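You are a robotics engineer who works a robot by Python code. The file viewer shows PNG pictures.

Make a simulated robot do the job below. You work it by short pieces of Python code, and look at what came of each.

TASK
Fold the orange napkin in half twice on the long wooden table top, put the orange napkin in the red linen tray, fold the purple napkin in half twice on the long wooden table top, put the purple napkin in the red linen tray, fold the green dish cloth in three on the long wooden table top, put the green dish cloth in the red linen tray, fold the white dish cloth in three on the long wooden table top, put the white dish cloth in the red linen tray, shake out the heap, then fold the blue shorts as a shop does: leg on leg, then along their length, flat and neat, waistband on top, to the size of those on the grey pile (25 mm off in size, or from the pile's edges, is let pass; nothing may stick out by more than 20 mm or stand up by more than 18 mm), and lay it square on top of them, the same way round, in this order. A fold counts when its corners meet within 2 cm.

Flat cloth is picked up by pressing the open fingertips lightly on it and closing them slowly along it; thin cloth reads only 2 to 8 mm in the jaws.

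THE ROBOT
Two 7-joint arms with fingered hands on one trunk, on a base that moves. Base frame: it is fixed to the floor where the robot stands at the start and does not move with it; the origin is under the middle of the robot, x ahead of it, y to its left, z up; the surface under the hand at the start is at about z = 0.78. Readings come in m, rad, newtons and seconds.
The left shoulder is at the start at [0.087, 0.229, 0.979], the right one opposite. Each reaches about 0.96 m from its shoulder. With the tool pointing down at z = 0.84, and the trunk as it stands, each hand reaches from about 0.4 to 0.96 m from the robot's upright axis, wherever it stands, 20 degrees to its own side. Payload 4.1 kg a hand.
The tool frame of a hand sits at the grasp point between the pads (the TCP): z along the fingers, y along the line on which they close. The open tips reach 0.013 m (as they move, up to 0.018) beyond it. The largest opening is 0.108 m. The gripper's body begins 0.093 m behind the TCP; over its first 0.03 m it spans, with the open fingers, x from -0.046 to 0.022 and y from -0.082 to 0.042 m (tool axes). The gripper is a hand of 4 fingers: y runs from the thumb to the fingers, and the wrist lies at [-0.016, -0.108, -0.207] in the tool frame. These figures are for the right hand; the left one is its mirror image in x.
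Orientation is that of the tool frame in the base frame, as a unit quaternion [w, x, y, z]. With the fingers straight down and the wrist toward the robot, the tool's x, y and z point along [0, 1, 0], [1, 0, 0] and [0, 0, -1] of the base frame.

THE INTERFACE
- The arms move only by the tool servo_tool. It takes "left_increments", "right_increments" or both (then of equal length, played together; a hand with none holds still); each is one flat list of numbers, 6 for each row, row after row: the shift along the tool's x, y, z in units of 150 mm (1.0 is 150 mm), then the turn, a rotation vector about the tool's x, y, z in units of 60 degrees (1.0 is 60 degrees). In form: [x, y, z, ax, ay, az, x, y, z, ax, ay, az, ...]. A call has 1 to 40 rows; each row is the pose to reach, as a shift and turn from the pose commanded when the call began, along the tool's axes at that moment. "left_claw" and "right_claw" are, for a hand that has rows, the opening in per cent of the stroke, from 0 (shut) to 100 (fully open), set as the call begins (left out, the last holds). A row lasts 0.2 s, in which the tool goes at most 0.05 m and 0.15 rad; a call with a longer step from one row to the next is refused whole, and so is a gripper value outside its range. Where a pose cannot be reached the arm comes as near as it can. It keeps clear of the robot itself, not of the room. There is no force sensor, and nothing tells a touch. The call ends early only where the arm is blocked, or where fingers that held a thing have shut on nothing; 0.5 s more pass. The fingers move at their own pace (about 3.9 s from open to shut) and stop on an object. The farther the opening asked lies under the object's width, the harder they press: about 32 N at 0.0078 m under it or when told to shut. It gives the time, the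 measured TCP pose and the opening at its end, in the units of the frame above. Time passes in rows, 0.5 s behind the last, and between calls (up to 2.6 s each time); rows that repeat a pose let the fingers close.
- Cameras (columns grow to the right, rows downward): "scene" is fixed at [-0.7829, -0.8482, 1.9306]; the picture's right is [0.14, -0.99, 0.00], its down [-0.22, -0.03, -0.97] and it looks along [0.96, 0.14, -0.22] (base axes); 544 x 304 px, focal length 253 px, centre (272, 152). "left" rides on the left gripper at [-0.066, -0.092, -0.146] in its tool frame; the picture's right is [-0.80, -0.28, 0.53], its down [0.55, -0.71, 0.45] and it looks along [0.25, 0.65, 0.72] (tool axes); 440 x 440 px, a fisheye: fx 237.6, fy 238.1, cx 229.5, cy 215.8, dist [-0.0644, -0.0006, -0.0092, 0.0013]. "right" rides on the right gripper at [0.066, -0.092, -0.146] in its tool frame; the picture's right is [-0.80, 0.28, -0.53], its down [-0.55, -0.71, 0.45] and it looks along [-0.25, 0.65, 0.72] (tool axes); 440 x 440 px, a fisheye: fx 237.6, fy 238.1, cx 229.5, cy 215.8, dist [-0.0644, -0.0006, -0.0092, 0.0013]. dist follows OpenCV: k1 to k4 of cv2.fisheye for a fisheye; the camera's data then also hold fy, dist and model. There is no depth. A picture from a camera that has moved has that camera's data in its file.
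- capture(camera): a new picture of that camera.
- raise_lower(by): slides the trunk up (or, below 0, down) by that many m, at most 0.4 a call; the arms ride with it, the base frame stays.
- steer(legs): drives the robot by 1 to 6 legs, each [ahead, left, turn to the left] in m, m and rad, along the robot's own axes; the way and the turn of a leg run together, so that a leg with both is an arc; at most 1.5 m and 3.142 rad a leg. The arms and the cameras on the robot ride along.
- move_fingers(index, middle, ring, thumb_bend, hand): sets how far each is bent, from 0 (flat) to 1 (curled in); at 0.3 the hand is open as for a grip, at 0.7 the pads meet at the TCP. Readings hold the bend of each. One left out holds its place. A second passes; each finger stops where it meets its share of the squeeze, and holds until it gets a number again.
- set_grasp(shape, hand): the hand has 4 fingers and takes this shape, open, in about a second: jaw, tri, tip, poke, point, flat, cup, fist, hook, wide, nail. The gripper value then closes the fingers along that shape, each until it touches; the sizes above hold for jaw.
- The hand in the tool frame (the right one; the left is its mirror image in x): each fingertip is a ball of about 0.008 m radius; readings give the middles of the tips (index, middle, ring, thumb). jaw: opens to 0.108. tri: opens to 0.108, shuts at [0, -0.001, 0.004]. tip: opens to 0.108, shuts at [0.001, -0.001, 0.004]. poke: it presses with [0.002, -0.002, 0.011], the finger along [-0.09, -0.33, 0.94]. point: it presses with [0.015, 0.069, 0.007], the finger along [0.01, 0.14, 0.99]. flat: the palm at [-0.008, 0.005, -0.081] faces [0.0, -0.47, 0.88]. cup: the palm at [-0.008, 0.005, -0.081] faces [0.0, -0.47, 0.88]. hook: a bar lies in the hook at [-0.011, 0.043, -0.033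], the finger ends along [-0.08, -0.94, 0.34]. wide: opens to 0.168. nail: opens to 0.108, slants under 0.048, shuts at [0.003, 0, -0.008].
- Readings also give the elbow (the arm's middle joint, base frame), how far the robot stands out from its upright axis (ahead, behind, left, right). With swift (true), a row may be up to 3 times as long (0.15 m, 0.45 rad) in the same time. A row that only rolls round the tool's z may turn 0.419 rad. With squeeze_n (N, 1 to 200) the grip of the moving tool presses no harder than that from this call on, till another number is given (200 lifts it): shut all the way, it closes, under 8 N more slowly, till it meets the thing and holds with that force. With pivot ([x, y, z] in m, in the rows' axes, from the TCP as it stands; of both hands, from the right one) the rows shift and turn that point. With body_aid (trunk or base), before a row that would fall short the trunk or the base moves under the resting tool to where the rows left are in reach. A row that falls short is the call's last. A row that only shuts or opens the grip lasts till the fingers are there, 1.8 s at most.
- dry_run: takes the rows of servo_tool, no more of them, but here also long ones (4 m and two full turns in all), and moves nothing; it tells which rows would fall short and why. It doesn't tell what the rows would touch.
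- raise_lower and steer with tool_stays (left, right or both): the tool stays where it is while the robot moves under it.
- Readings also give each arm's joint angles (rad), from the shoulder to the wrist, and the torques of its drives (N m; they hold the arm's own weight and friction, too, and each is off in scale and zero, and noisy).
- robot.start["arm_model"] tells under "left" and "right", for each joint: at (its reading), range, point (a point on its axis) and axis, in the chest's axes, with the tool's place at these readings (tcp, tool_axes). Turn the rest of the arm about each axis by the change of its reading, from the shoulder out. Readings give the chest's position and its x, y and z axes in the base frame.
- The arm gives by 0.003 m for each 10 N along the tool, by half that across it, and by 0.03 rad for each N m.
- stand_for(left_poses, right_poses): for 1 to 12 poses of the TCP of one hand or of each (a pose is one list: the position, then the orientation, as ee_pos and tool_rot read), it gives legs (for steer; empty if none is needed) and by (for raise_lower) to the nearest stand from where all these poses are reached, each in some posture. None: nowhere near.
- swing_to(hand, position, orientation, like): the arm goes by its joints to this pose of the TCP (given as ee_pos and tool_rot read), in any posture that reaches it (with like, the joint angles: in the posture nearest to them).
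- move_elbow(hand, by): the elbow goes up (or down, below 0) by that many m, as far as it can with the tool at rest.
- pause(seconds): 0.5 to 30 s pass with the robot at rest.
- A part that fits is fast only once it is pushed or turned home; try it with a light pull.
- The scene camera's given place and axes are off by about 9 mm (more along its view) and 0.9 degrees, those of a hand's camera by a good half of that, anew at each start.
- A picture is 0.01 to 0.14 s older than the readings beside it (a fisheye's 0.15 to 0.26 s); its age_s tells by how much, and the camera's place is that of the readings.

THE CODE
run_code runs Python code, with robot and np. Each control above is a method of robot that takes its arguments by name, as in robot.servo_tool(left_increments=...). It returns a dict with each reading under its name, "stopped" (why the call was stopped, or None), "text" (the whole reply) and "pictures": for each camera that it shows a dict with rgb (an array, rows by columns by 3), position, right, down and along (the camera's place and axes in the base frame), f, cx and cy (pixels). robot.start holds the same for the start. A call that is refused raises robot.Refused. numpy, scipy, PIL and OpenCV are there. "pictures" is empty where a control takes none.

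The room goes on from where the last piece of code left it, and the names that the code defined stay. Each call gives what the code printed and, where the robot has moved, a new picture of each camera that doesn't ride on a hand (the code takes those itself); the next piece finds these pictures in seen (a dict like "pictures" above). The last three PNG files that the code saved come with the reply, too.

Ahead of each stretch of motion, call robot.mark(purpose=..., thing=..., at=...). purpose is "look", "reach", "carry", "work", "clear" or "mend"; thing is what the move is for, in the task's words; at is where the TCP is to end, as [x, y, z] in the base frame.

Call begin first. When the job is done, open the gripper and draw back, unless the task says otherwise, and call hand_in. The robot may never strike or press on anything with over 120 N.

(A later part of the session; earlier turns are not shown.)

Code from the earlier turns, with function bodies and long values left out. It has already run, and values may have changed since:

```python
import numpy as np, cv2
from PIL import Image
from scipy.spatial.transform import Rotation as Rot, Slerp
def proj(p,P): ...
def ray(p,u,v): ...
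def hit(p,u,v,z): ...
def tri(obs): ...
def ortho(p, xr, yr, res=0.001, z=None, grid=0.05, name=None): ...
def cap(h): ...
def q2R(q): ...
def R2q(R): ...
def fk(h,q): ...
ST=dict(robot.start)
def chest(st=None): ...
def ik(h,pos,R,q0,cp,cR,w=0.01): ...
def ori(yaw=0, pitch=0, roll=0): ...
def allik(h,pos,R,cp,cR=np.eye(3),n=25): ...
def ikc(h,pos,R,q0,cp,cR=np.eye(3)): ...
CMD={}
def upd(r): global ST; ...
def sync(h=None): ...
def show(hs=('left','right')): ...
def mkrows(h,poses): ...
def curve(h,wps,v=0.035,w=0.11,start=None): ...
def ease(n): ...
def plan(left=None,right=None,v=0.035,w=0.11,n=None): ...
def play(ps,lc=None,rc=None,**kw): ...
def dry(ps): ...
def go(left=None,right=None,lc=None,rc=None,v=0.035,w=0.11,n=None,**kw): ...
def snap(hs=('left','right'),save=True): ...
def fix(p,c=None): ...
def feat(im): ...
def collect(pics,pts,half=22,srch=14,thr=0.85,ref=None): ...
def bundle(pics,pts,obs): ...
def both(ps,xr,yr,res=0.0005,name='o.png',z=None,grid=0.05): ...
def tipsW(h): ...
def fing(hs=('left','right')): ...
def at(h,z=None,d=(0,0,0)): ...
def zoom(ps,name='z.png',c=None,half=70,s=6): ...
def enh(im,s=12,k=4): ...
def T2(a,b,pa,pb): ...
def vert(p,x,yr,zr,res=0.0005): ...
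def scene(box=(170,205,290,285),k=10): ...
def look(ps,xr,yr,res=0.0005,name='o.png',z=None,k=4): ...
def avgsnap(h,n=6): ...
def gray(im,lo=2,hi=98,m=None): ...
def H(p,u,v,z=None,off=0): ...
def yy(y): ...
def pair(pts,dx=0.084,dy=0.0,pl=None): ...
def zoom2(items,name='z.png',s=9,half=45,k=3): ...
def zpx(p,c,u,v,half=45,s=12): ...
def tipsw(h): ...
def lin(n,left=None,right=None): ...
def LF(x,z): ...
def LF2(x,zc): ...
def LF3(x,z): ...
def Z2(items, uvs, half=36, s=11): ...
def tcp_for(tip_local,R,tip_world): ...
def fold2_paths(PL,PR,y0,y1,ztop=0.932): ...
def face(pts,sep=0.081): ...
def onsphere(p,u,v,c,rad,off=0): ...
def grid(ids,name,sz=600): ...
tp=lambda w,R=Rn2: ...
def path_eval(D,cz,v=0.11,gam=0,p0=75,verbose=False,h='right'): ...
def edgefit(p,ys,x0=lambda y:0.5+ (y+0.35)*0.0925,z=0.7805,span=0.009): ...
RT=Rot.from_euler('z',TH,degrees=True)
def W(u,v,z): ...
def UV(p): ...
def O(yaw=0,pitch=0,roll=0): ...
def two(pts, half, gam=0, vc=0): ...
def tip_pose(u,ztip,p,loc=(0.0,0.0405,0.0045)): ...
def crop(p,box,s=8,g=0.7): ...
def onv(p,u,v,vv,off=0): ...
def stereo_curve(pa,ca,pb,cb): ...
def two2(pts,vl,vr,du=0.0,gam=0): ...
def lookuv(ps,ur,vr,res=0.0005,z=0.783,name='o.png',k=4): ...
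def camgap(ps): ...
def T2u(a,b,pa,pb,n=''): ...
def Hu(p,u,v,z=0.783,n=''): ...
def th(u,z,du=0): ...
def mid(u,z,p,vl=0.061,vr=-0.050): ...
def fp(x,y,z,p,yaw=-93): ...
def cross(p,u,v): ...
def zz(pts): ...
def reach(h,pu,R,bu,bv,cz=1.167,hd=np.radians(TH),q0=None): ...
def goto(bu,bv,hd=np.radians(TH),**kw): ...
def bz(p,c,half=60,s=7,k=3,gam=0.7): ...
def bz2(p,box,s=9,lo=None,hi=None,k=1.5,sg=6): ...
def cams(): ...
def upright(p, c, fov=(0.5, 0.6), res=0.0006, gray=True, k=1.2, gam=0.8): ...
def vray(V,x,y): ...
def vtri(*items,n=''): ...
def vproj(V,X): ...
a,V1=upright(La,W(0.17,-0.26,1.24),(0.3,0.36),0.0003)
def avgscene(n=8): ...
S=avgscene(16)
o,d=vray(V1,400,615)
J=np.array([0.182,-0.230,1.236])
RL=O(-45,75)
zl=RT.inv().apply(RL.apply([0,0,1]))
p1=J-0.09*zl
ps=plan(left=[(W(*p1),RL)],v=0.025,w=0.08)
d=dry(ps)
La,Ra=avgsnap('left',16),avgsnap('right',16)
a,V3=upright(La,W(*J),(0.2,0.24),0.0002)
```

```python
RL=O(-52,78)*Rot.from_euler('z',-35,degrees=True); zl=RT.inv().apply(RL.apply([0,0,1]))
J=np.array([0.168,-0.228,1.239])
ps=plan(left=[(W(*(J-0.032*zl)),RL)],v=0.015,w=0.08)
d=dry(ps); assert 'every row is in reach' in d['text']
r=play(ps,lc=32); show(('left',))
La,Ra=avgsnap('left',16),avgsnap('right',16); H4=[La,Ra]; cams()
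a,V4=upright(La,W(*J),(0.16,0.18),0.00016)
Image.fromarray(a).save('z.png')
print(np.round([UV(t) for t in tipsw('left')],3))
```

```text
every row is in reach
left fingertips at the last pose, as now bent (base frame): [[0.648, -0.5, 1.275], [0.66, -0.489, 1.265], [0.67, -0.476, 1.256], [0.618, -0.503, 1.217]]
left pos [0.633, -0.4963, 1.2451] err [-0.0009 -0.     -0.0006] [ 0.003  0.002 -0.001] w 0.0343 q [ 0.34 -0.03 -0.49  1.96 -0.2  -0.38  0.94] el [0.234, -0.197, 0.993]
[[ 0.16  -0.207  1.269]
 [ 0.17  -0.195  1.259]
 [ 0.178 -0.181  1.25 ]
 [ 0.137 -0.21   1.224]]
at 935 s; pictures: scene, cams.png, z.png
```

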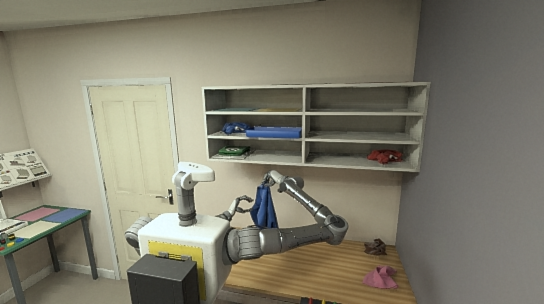

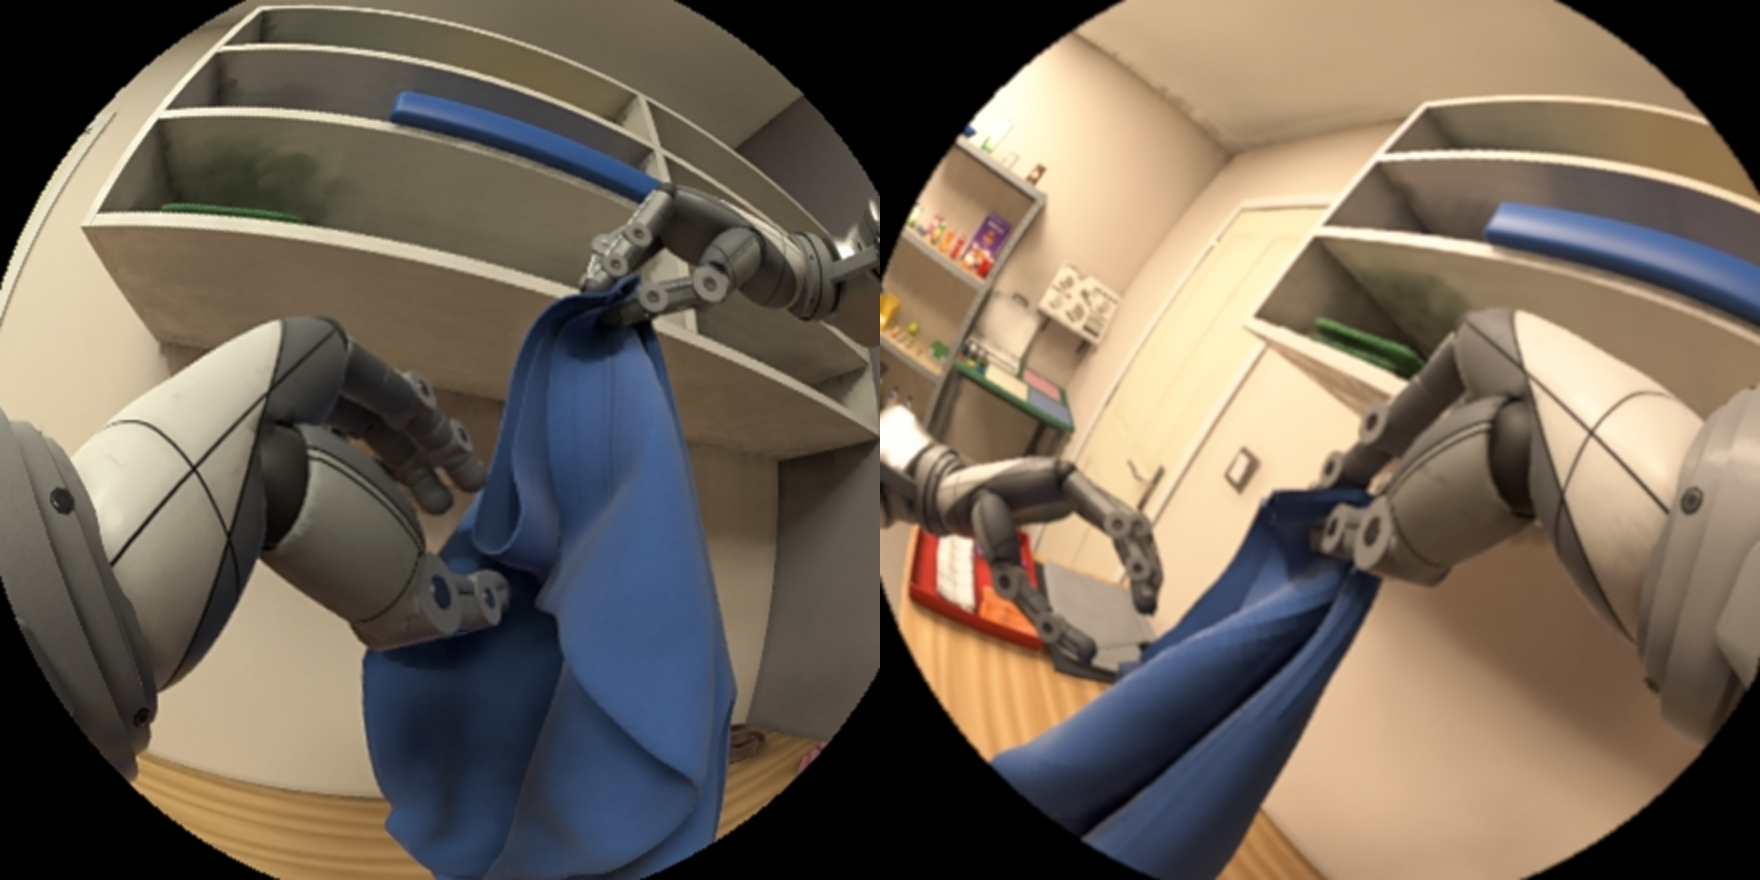

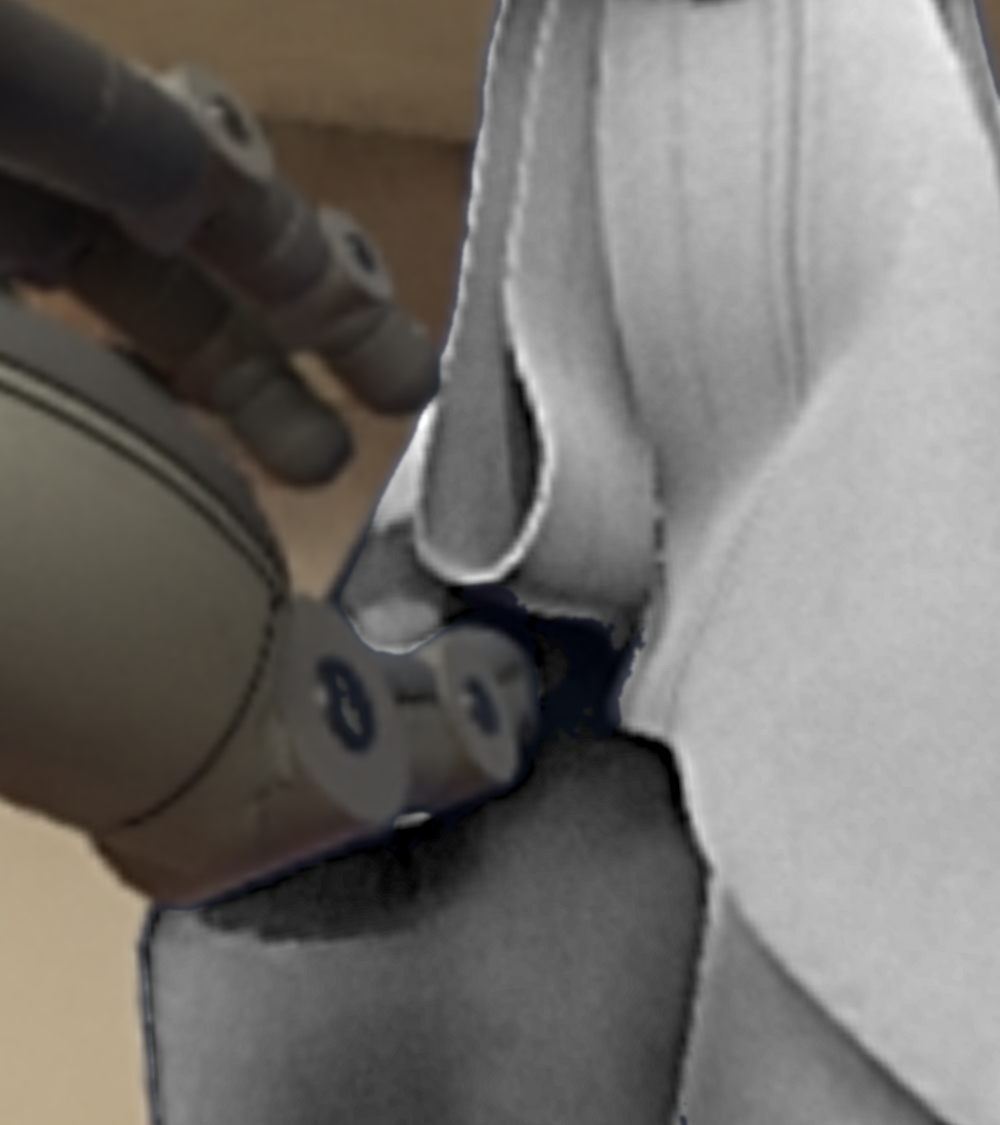

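```python
vtri((V1,412,620),(V3,507,591),(V4,470,581),n='bottom'); vtri((V3,507,591),(V4,470,581),n='bottom34')
vtri((V1,455,560),(V3,563,490),(V4,548,460),n='right'); vtri((V1,368,600),(V3,451,550),(V4,417,525),n='left'); vtri((V3,527,345),(V4,508,290),(V1,413,430),n='neck')
vtri((V1,430,700),(V3,598,722),(V4,615,728),n='near end'); vtri((V1,470,580),(V3,622,500),(V4,645,430),n='near edge')
for roll,yaw in [(-70,-45),(-80,-40),(-60,-50)]:
    RL=O(yaw,78)*Rot.from_euler('z',roll,degrees=True); zl=RT.inv().apply(RL.apply([0,0,1]))
    ps=plan(left=[(W(*(J-0.03*zl)),RL),(W(*(J+0.012*zl)),RL)],v=0.015,w=0.08); d=dry(ps)
```

```text
bottom [ 0.1708 -0.2242  1.236 ] [0.0007, 0.0009, 0.0002]
bottom34 [ 0.1664 -0.2223  1.2361] [0.0001, 0.0001]
right [ 0.1622 -0.2327  1.2543] [0.0021, 0.0012, 0.0013]
left [ 0.1817 -0.2181  1.2438] [0.003, 0.0015, 0.0014]
neck [ 0.1829 -0.2362  1.2884] [0.0011, 0.0027, 0.0017]
near end [ 0.202  -0.2656  1.2083] [0.0023, 0.0037, 0.0022]
near edge [ 0.17   -0.2516  1.2545] [0.009, 0.0018, 0.0073]
every row is in reach
left fingertips at the last pose, as now bent (base frame): [[0.679, -0.526, 1.252], [0.681, -0.518, 1.235], [0.681, -0.508, 1.219], [0.64, -0.547, 1.225]]
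every row is in reach
left fingertips at the last pose, as now bent (base frame): [[0.68, -0.521, 1.248], [0.679, -0.515, 1.23], [0.677, -0.507, 1.214], [0.642, -0.55, 1.229]]
every row is in reach
left fingertips at the last pose, as now bent (base frame): [[0.676, -0.531, 1.255], [0.681, -0.522, 1.239], [0.685, -0.51, 1.225], [0.64, -0.544, 1.222]]
at 935 s; pictures: scene
```

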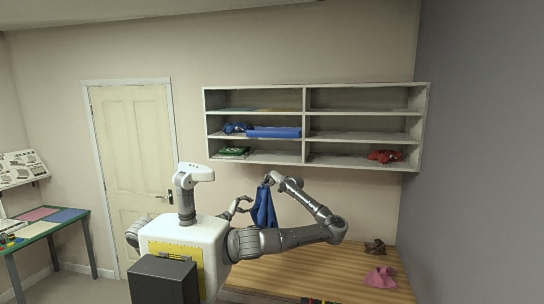

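```python
RL=O(-47,75)*Rot.from_euler('z',-76,degrees=True); zl=RT.inv().apply(RL.apply([0,0,1]))
J=np.array([0.173,-0.227,1.254])
ps=plan(left=[(W(*(J-0.028*zl)),RL),(W(*(J+0.013*zl)),RL)],v=0.010,w=0.09); d=dry(ps); assert 'every row is in reach' in d['text']
r=play(ps,lc=30); show(('left',))
La,Ra=avgsnap('left',12),avgsnap('right',12); cams()
a,V5=upright(La,W(*J),(0.16,0.18),0.00016)
Image.fromarray(a).save('z.png')
print(np.round([UV(t) for t in tipsw('left')],3))
```

```text
every row is in reach
left fingertips at the last pose, as now bent (base frame): [[0.685, -0.526, 1.263], [0.686, -0.519, 1.246], [0.685, -0.509, 1.23], [0.644, -0.548, 1.242]]
left pos [0.6629, -0.5326, 1.2501] err [-0.0006 -0.0005 -0.0005] [ 0.002 -0.002 -0.004] w 0.0326 q [ 0.6  -0.01 -0.68  1.85 -0.58 -1.09  1.98] el [0.313, -0.217, 1.04]
[[ 0.201 -0.228  1.264]
 [ 0.202 -0.222  1.245]
 [ 0.201 -0.211  1.23 ]
 [ 0.165 -0.253  1.242]]
at 942 s; pictures: scene, cams.png, z.png
```

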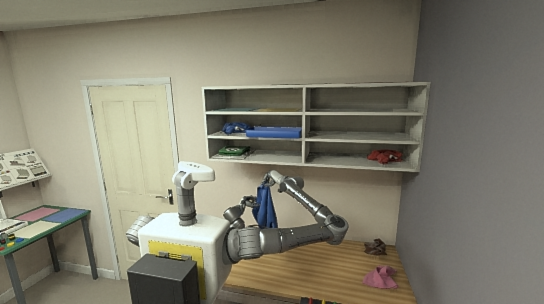

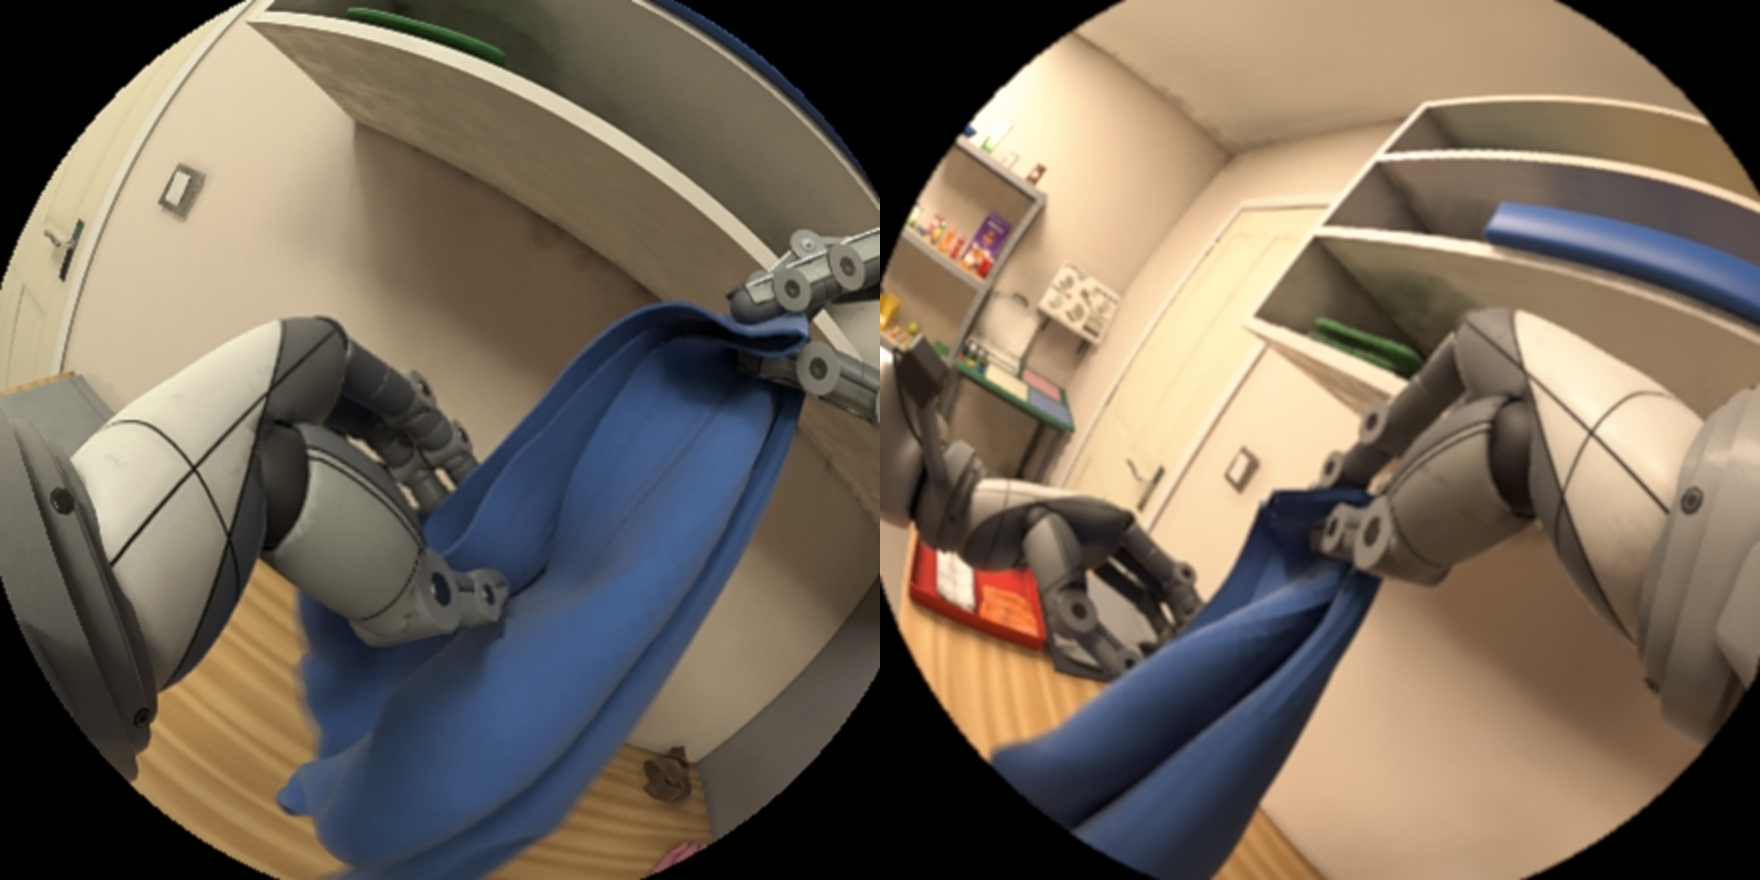

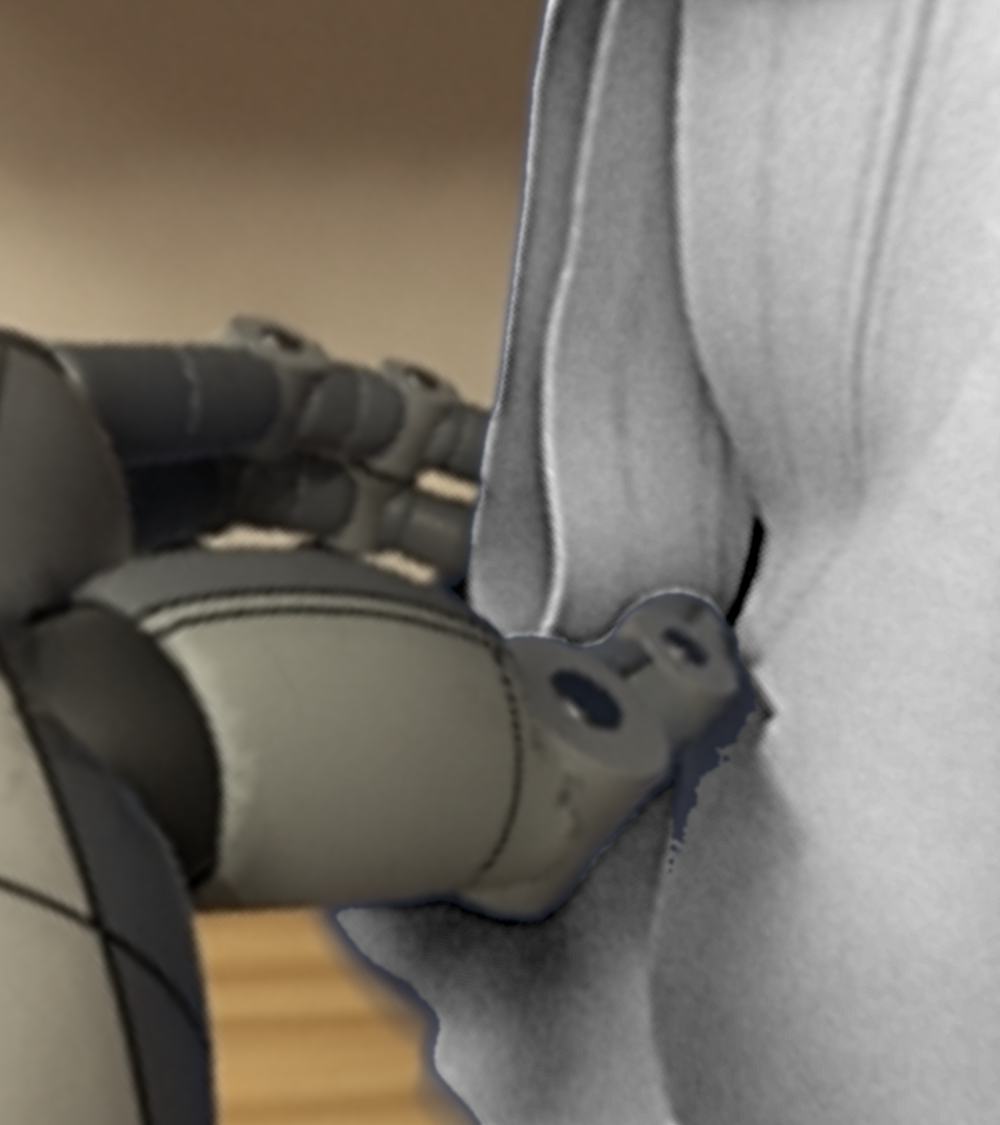

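```python
r=play(lin(9,left=CMD['left']),lc=0,squeeze_n=32); show(('left',)); fing()
La,Ra=avgsnap('left',12),avgsnap('right',12); cams()
a,V5=upright(La,W(*J),(0.16,0.18),0.00016)
Image.fromarray(a).save('z.png')
```

```text
left pos [0.6628, -0.5327, 1.25] err [-0.0007 -0.0006 -0.0006] [ 0.002 -0.005 -0.005] w 0.0 q [ 0.6  -0.01 -0.68  1.85 -0.58 -1.09  1.98] el [0.313, -0.217, 1.04]
left w 0.0 bend [0.67, 0.72, 0.72, 0.7] tips [[-0.01, 0.0051, 0.0053], [0.0087, 0.0007, 0.003], [0.0271, 0.0005, 0.0], [-0.0009, -0.0048, 0.0042]] tq [18.44, -3.74, 3.57, 8.07, -1.12, 0.93, 0.12]
right w 0.0 bend [0.67, 0.71, 0.74, 0.7] tips [[0.0099, 0.0049, 0.0051], [-0.0135, 0.0024, 0.0048], [-0.0275, -0.0069, -0.0042], [0.0011, -0.0089, 0.0027]] tq [24.12, 9.62, 11.98, 4.21, -1.4, 1.47, -0.1]
at 946 s; pictures: scene, cams.png, z.png
```

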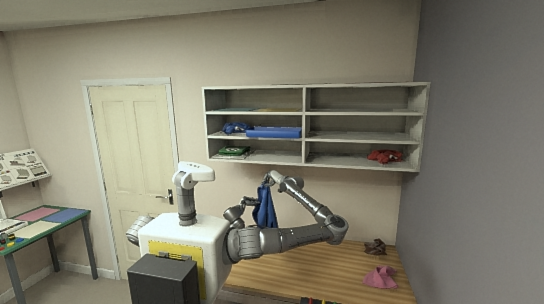

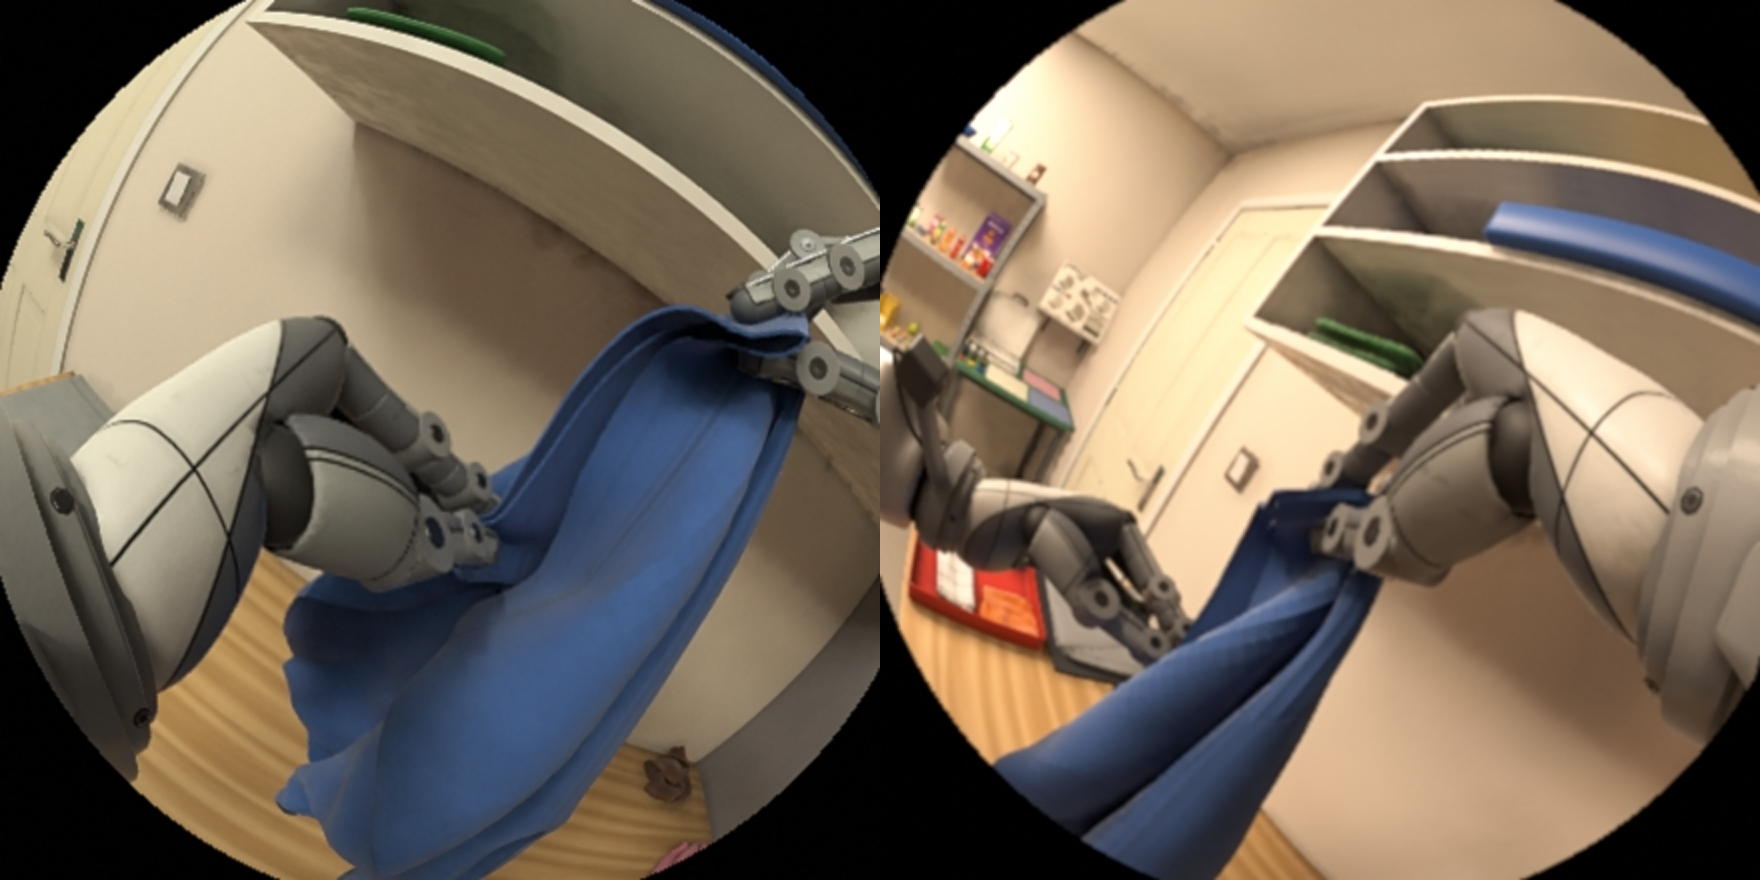

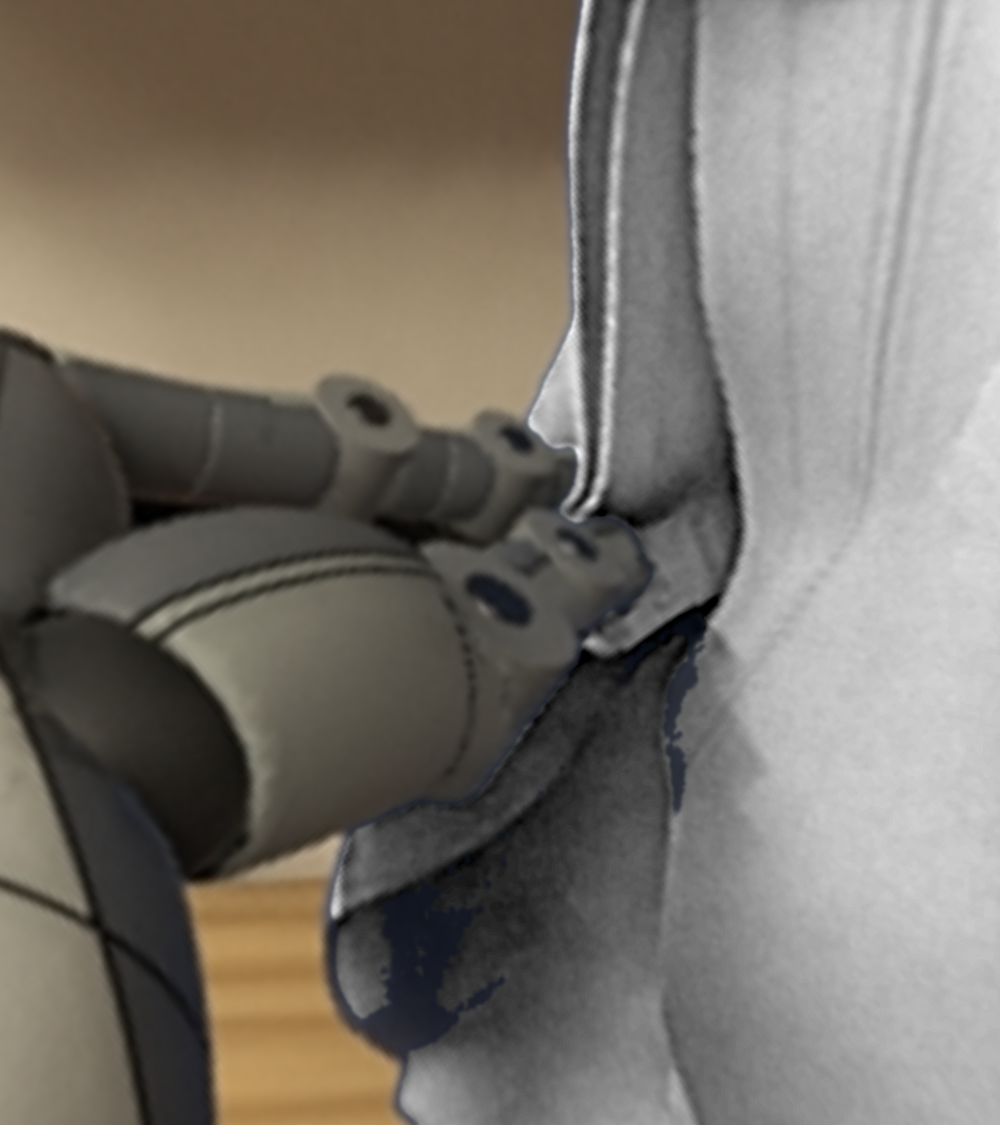

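```python
robot.mark(purpose='work',thing='blue shorts',at=list(W(0.14,-0.135,1.40)))
ps=plan(left=[(W(0.152,-0.170,1.30),O(-40,66)*Rot.from_euler('z',-42,degrees=True)),(W(0.14,-0.138,1.395),O(-28,55))],right=[(W(0.17,-0.28,1.365),O(62,50))],v=0.018,w=0.09)
print(len(ps['left']),max(np.linalg.norm(a[0]-b[0]) for a,b in zip(ps['left'],ps['right'])),camgap(ps)); d=dry(ps); assert 'every row is in reach' in d['text']
r=play(ps); show(); fing()
La,Ra=avgsnap('left',8),avgsnap('right',8); cams()
```

```text
16 0.14820256408038276 0.20072291907861334
every row is in reach
left fingertips at the last pose, as now bent (base frame): [[0.631, -0.443, 1.396], [0.638, -0.425, 1.394], [0.646, -0.408, 1.395], [0.63, -0.432, 1.388]]
right fingertips at the last pose, as now bent (base frame): [[0.643, -0.564, 1.367], [0.662, -0.579, 1.365], [0.666, -0.596, 1.363], [0.645, -0.577, 1.357]]
left pos [0.6316, -0.4322, 1.394] err [ 0.0004 -0.0018 -0.001 ] [ 0.004  0.001 -0.002] w 0.0 q [ 1.11  0.8  -0.89  2.27  0.03 -1.12  1.26] el [0.439, 0.012, 1.273]
right pos [0.6467, -0.5752, 1.3665] err [-0.0012 -0.0006  0.0015] [-0.003 -0.001  0.001] w 0.0 q [ 0.93  1.17 -0.52  2.01  1.84 -0.45 -0.24] el [0.257, -0.953, 1.31]
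left w 0.0 bend [0.67, 0.71, 0.72, 0.7] tips [[-0.011, 0.0053, 0.0044], [0.0077, 0.0027, 0.0029], [0.0271, 0.0005, 0.0], [-0.0009, -0.0048, 0.0042]] tq [21.52, 7.7, 10.93, 1.77, -2.04, -0.13, 0.02]
right w 0.0 bend [0.67, 0.71, 0.74, 0.7] tips [[0.0109, 0.0049, 0.0047], [-0.0135, 0.0024, 0.0048], [-0.0275, -0.0069, -0.0042], [0.0011, -0.0089, 0.0027]] tq [21.73, 12.72, 11.77, 0.62, -2.25, 0.86, -0.42]
at 952 s; pictures: scene, cams.png
```

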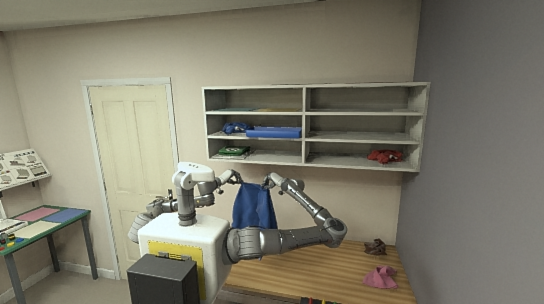

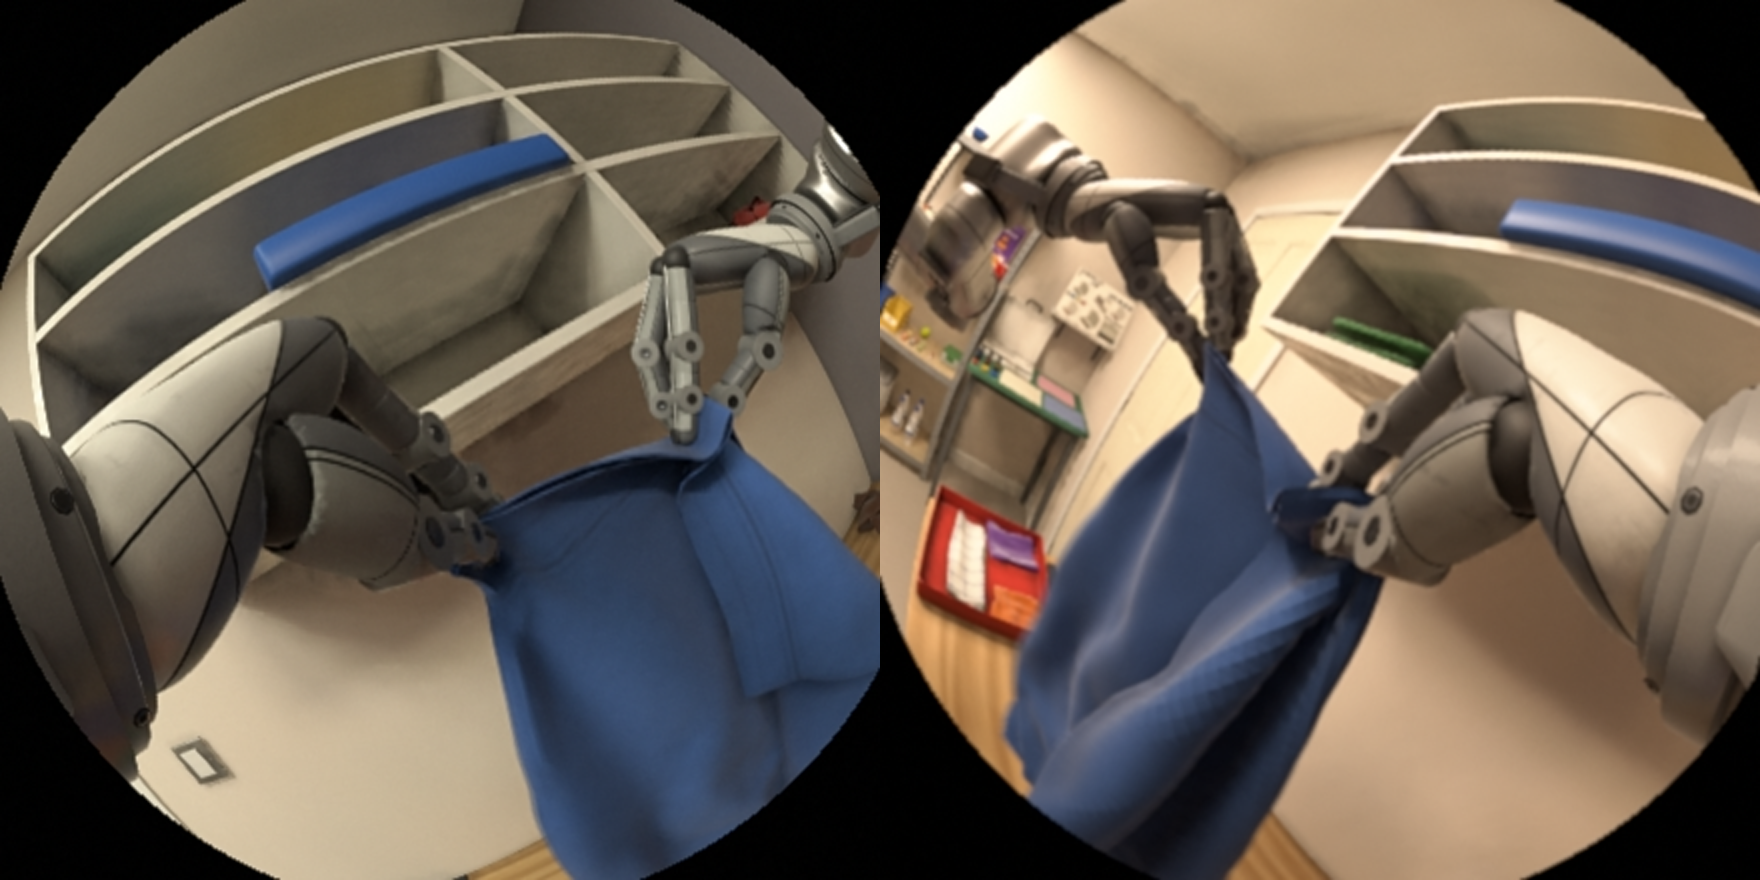

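```python
ps=plan(right=[(W(0.165,-0.245,1.315),O(62,52))],v=0.02,w=0.09)
r=play(ps)
robot.mark(purpose='reach',thing='blue shorts',at=list(W(0.13,-0.2,1.08)))
r=play(lin(5,right=(W(0.160,-0.255,1.318),O(62,52))),rc=45)
ps=plan(right=[(W(0.125,-0.33,1.31),O(64,58)),(W(0.10,-0.40,1.16),O(66,60))],v=0.025,w=0.09)
d=dry(ps); assert 'every row is in reach' in d['text']
r=play(ps); show(); fing()
La,Ra=avgsnap('left',8),avgsnap('right',8); cams()
```

```text
every row is in reach
right fingertips at the last pose, as now bent (base frame): [[0.569, -0.668, 1.187], [0.585, -0.677, 1.187], [0.599, -0.688, 1.189], [0.562, -0.702, 1.132]]
left pos [0.6309, -0.4315, 1.3943] err [-0.0003 -0.0011 -0.0007] [ 0.002  0.001 -0.005] w 0.0 q [ 1.1   0.8  -0.89  2.27  0.03 -1.11  1.26] el [0.438, 0.013, 1.272]
right pos [0.5661, -0.6889, 1.1613] err [-0.0009 -0.0013  0.0013] [-0.004  0.003 -0.005] w 0.0503 q [ 0.22  0.85  0.06  1.86  2.29 -0.9  -1.1 ] el [0.125, -0.918, 1.109]
left w 0.0 bend [0.67, 0.71, 0.72, 0.7] tips [[-0.011, 0.0053, 0.0044], [0.0077, 0.0027, 0.0029], [0.0271, 0.0005, 0.0], [-0.0009, -0.0048, 0.0042]] tq [21.73, 4.94, 10.34, 1.94, -1.64, 0.53, 0.2]
right w 0.0503 bend [0.52, 0.52, 0.52, 0.5] tips [[0.0076, 0.0319, 0.0046], [-0.0099, 0.0318, 0.0046], [-0.0276, 0.0316, -0.0003], [-0.0031, -0.0333, 0.003]] tq [16.22, 12.16, 8.9, 10.46, 0.71, 0.44, -0.07]
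at 963 s; pictures: scene, cams.png
```

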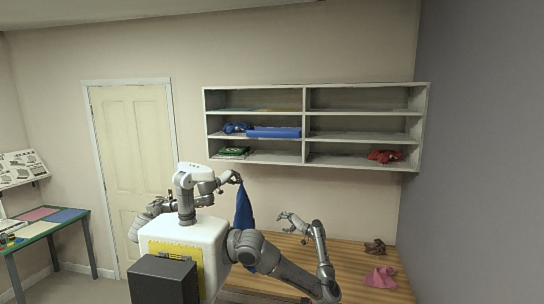

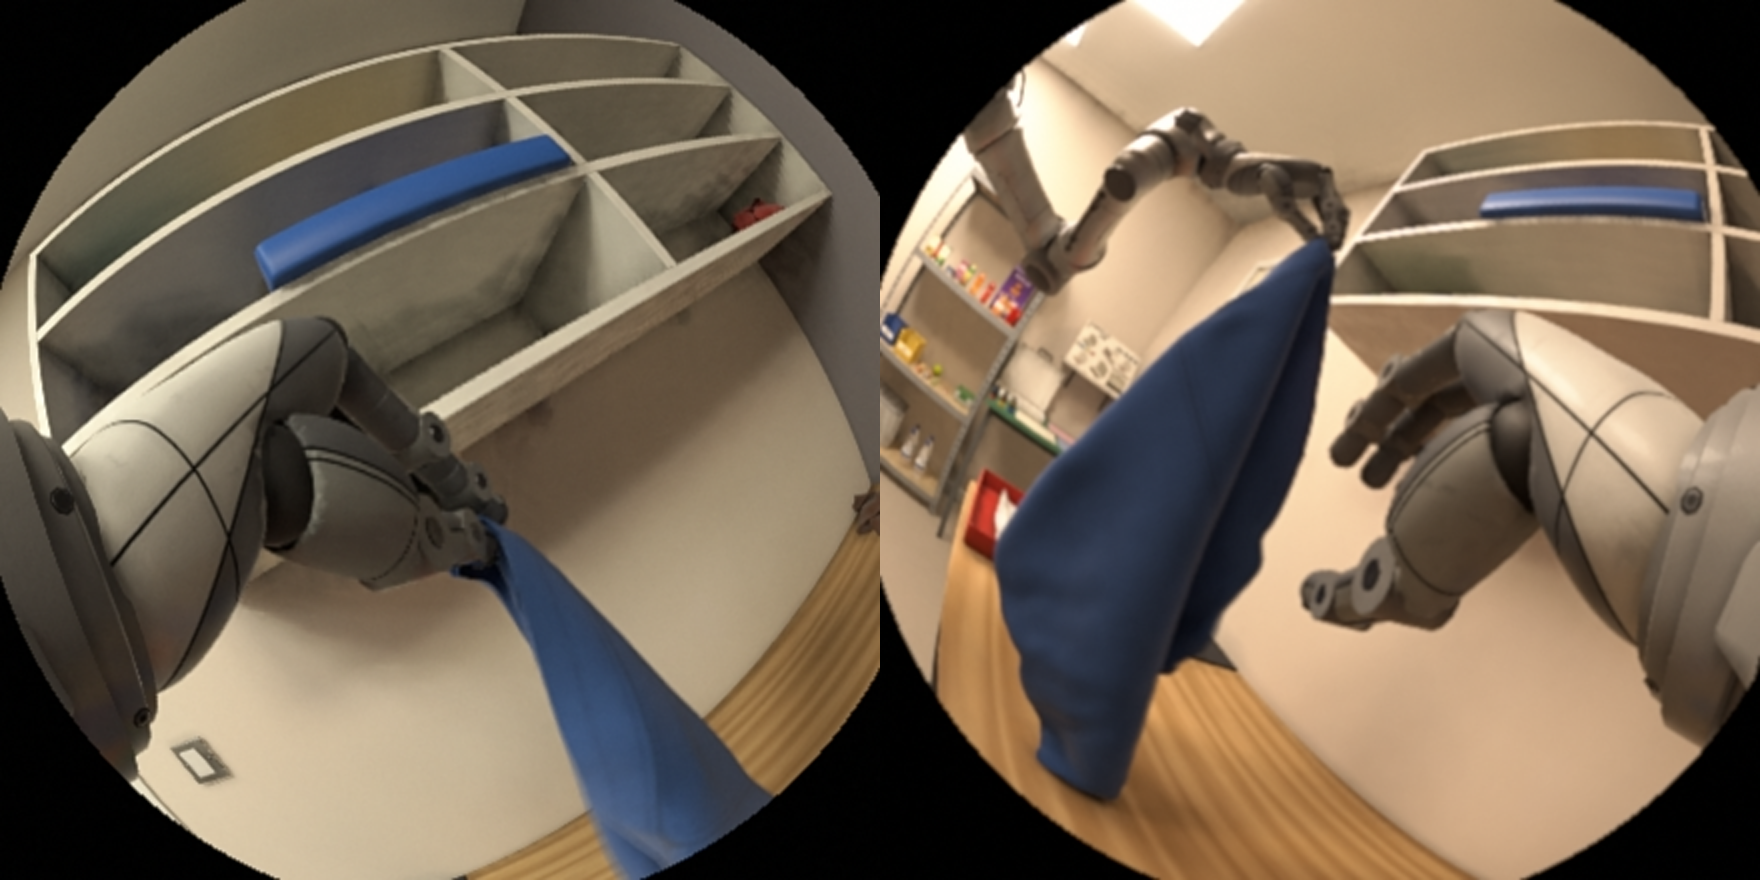

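```python
La,Ra=avgsnap('left',16),avgsnap('right',16)
a,V1=upright(Ra,W(0.12,-0.16,1.10),(0.4,0.72),0.0006)
b,V2=upright(La,W(0.12,-0.16,1.20),(0.4,0.72),0.0006)
Image.fromarray(np.hstack([a,b])).save('z.png'); scene((205,165,295,285),9)
```

```text
at 967 s; pictures: z.png, s.png
```

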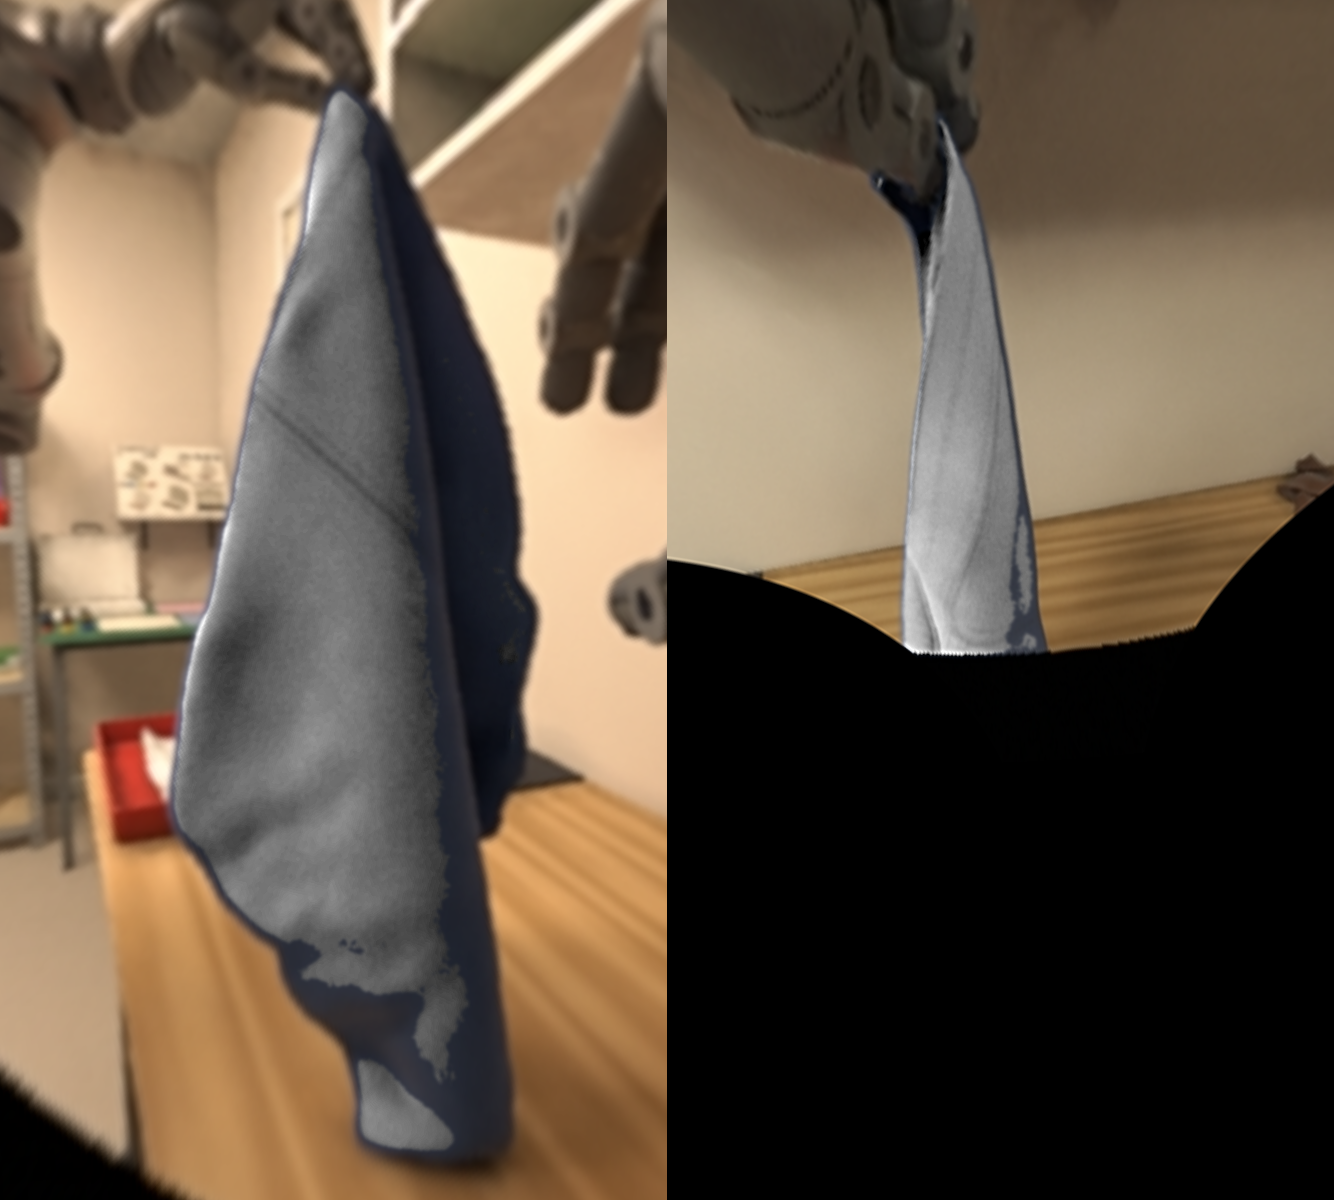

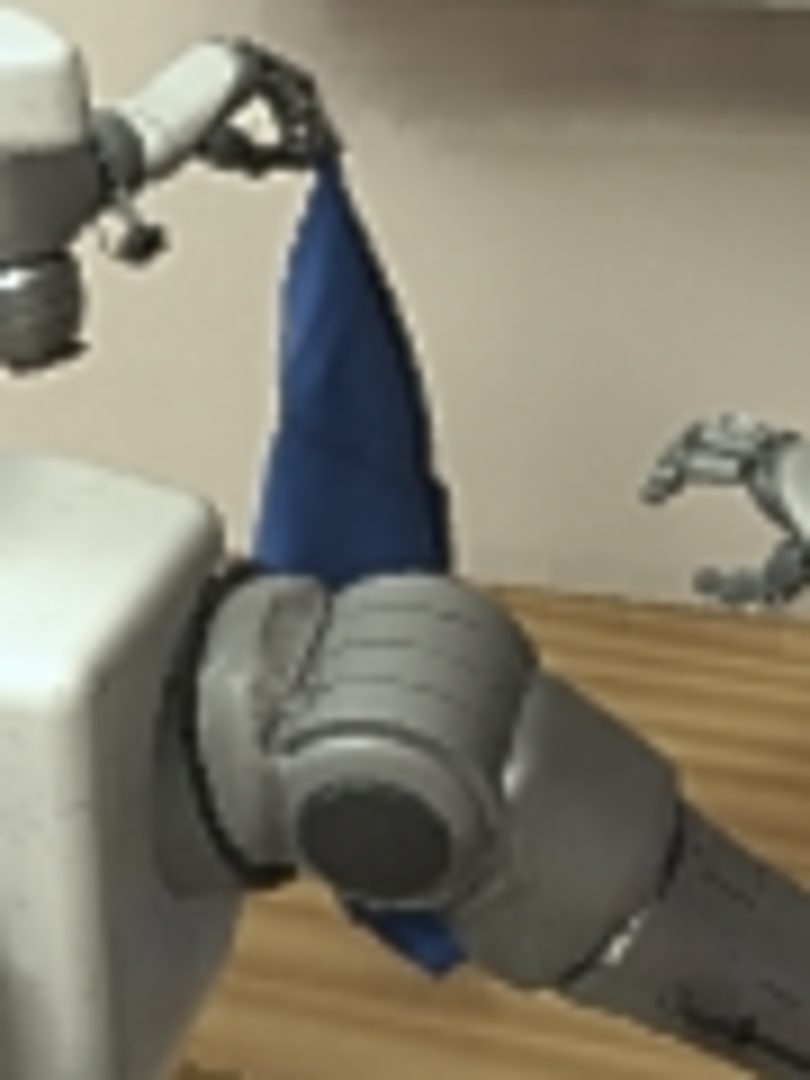

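```python
for yaw,pit in [(50,35),(40,40),(30,40)]:
    ps=plan(left=[(W(0.20,-0.13,1.385),O(yaw,pit))],right=[(W(0.07,-0.34,1.12),O(42,58))],v=0.025,w=0.08)
    print(yaw,pit,len(ps['left'])); d=dry(ps)
    q,e,m=reach('left',(0.20,-0.13,1.385),O(yaw,pit),-0.498,-0.15,cz=1.347); print(np.round(q,2),e,m)
```

```text
50 35 20
every row is in reach
left fingertips at the last pose, as now bent (base frame): [[0.704, -0.432, 1.384], [0.688, -0.421, 1.384], [0.671, -0.409, 1.385], [0.69, -0.431, 1.379]]
right fingertips at the last pose, as now bent (base frame): [[0.554, -0.608, 1.146], [0.564, -0.622, 1.146], [0.572, -0.639, 1.149], [0.532, -0.638, 1.092]]
[ 2.32  0.33 -2.05  1.58  1.45 -1.74  2.31] 0.0003807164302289534 0.2685438991093916
40 40 17
every row is in reach
left fingertips at the last pose, as now bent (base frame): [[0.703, -0.434, 1.384], [0.689, -0.42, 1.384], [0.675, -0.406, 1.385], [0.691, -0.431, 1.379]]
right fingertips at the last pose, as now bent (base frame): [[0.554, -0.608, 1.146], [0.564, -0.622, 1.146], [0.572, -0.639, 1.149], [0.532, -0.638, 1.092]]
[ 2.28  0.42 -2.02  1.76  1.22 -1.74  2.33] 0.0004147065184601092 0.26951686073018744
30 40 15
every row is in reach
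left fingertips at the last pose, as now bent (base frame): [[0.702, -0.436, 1.384], [0.691, -0.42, 1.384], [0.679, -0.404, 1.385], [0.69, -0.43, 1.379]]
right fingertips at the last pose, as now bent (base frame): [[0.554, -0.608, 1.146], [0.564, -0.622, 1.146], [0.572, -0.639, 1.149], [0.532, -0.638, 1.092]]
[ 2.19  0.54 -1.92  1.88  1.   -1.73  2.26] 0.00042852041724891575 0.279370246659679
at 967 s; pictures: scene
```

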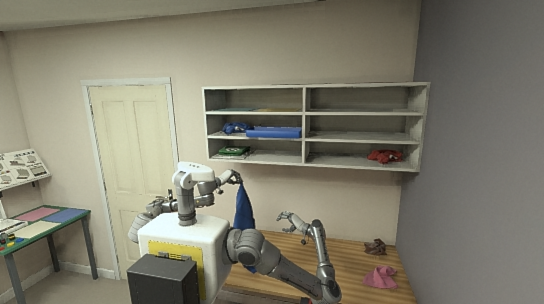

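```python
ps=plan(left=[(W(0.20,-0.13,1.41),O(48,38))],right=[(W(0.07,-0.35,1.12),O(45,58))],v=0.025,w=0.08)
d=dry(ps); assert 'every row is in reach' in d['text']
r=play(ps); show()
r=upd(robot.pause(seconds=1.5))
La,Ra=avgsnap('left',12),avgsnap('right',12); cams()
a,V1=upright(Ra,W(0.19,-0.15,1.10),(0.4,0.72),0.0006)
b,V2=upright(La,W(0.19,-0.15,1.15),(0.4,0.72),0.0006)
Image.fromarray(np.hstack([a,b])).save('z.png')
```

```text
every row is in reach
left fingertips at the last pose, as now bent (base frame): [[0.704, -0.432, 1.409], [0.688, -0.421, 1.409], [0.672, -0.408, 1.41], [0.691, -0.431, 1.404]]
right fingertips at the last pose, as now bent (base frame): [[0.552, -0.617, 1.146], [0.563, -0.631, 1.146], [0.572, -0.647, 1.149], [0.532, -0.648, 1.092]]
left pos [0.6909, -0.4297, 1.4097] err [-0.0008 -0.0017 -0.0003] [ 0.007 -0.003 -0.01 ] w 0.0 q [ 1.34 -0.19 -0.38  1.22 -0.91 -2.02  0.91] el [0.42, -0.353, 1.263]
right pos [0.5404, -0.6365, 1.1215] err [-0.0014 -0.0015  0.0015] [ 0.     0.002 -0.004] w 0.0503 q [ 0.19  1.23 -0.52  2.29  1.96  0.16 -0.87] el [0.089, -0.984, 1.212]
at 974 s; pictures: scene, cams.png, z.png
```

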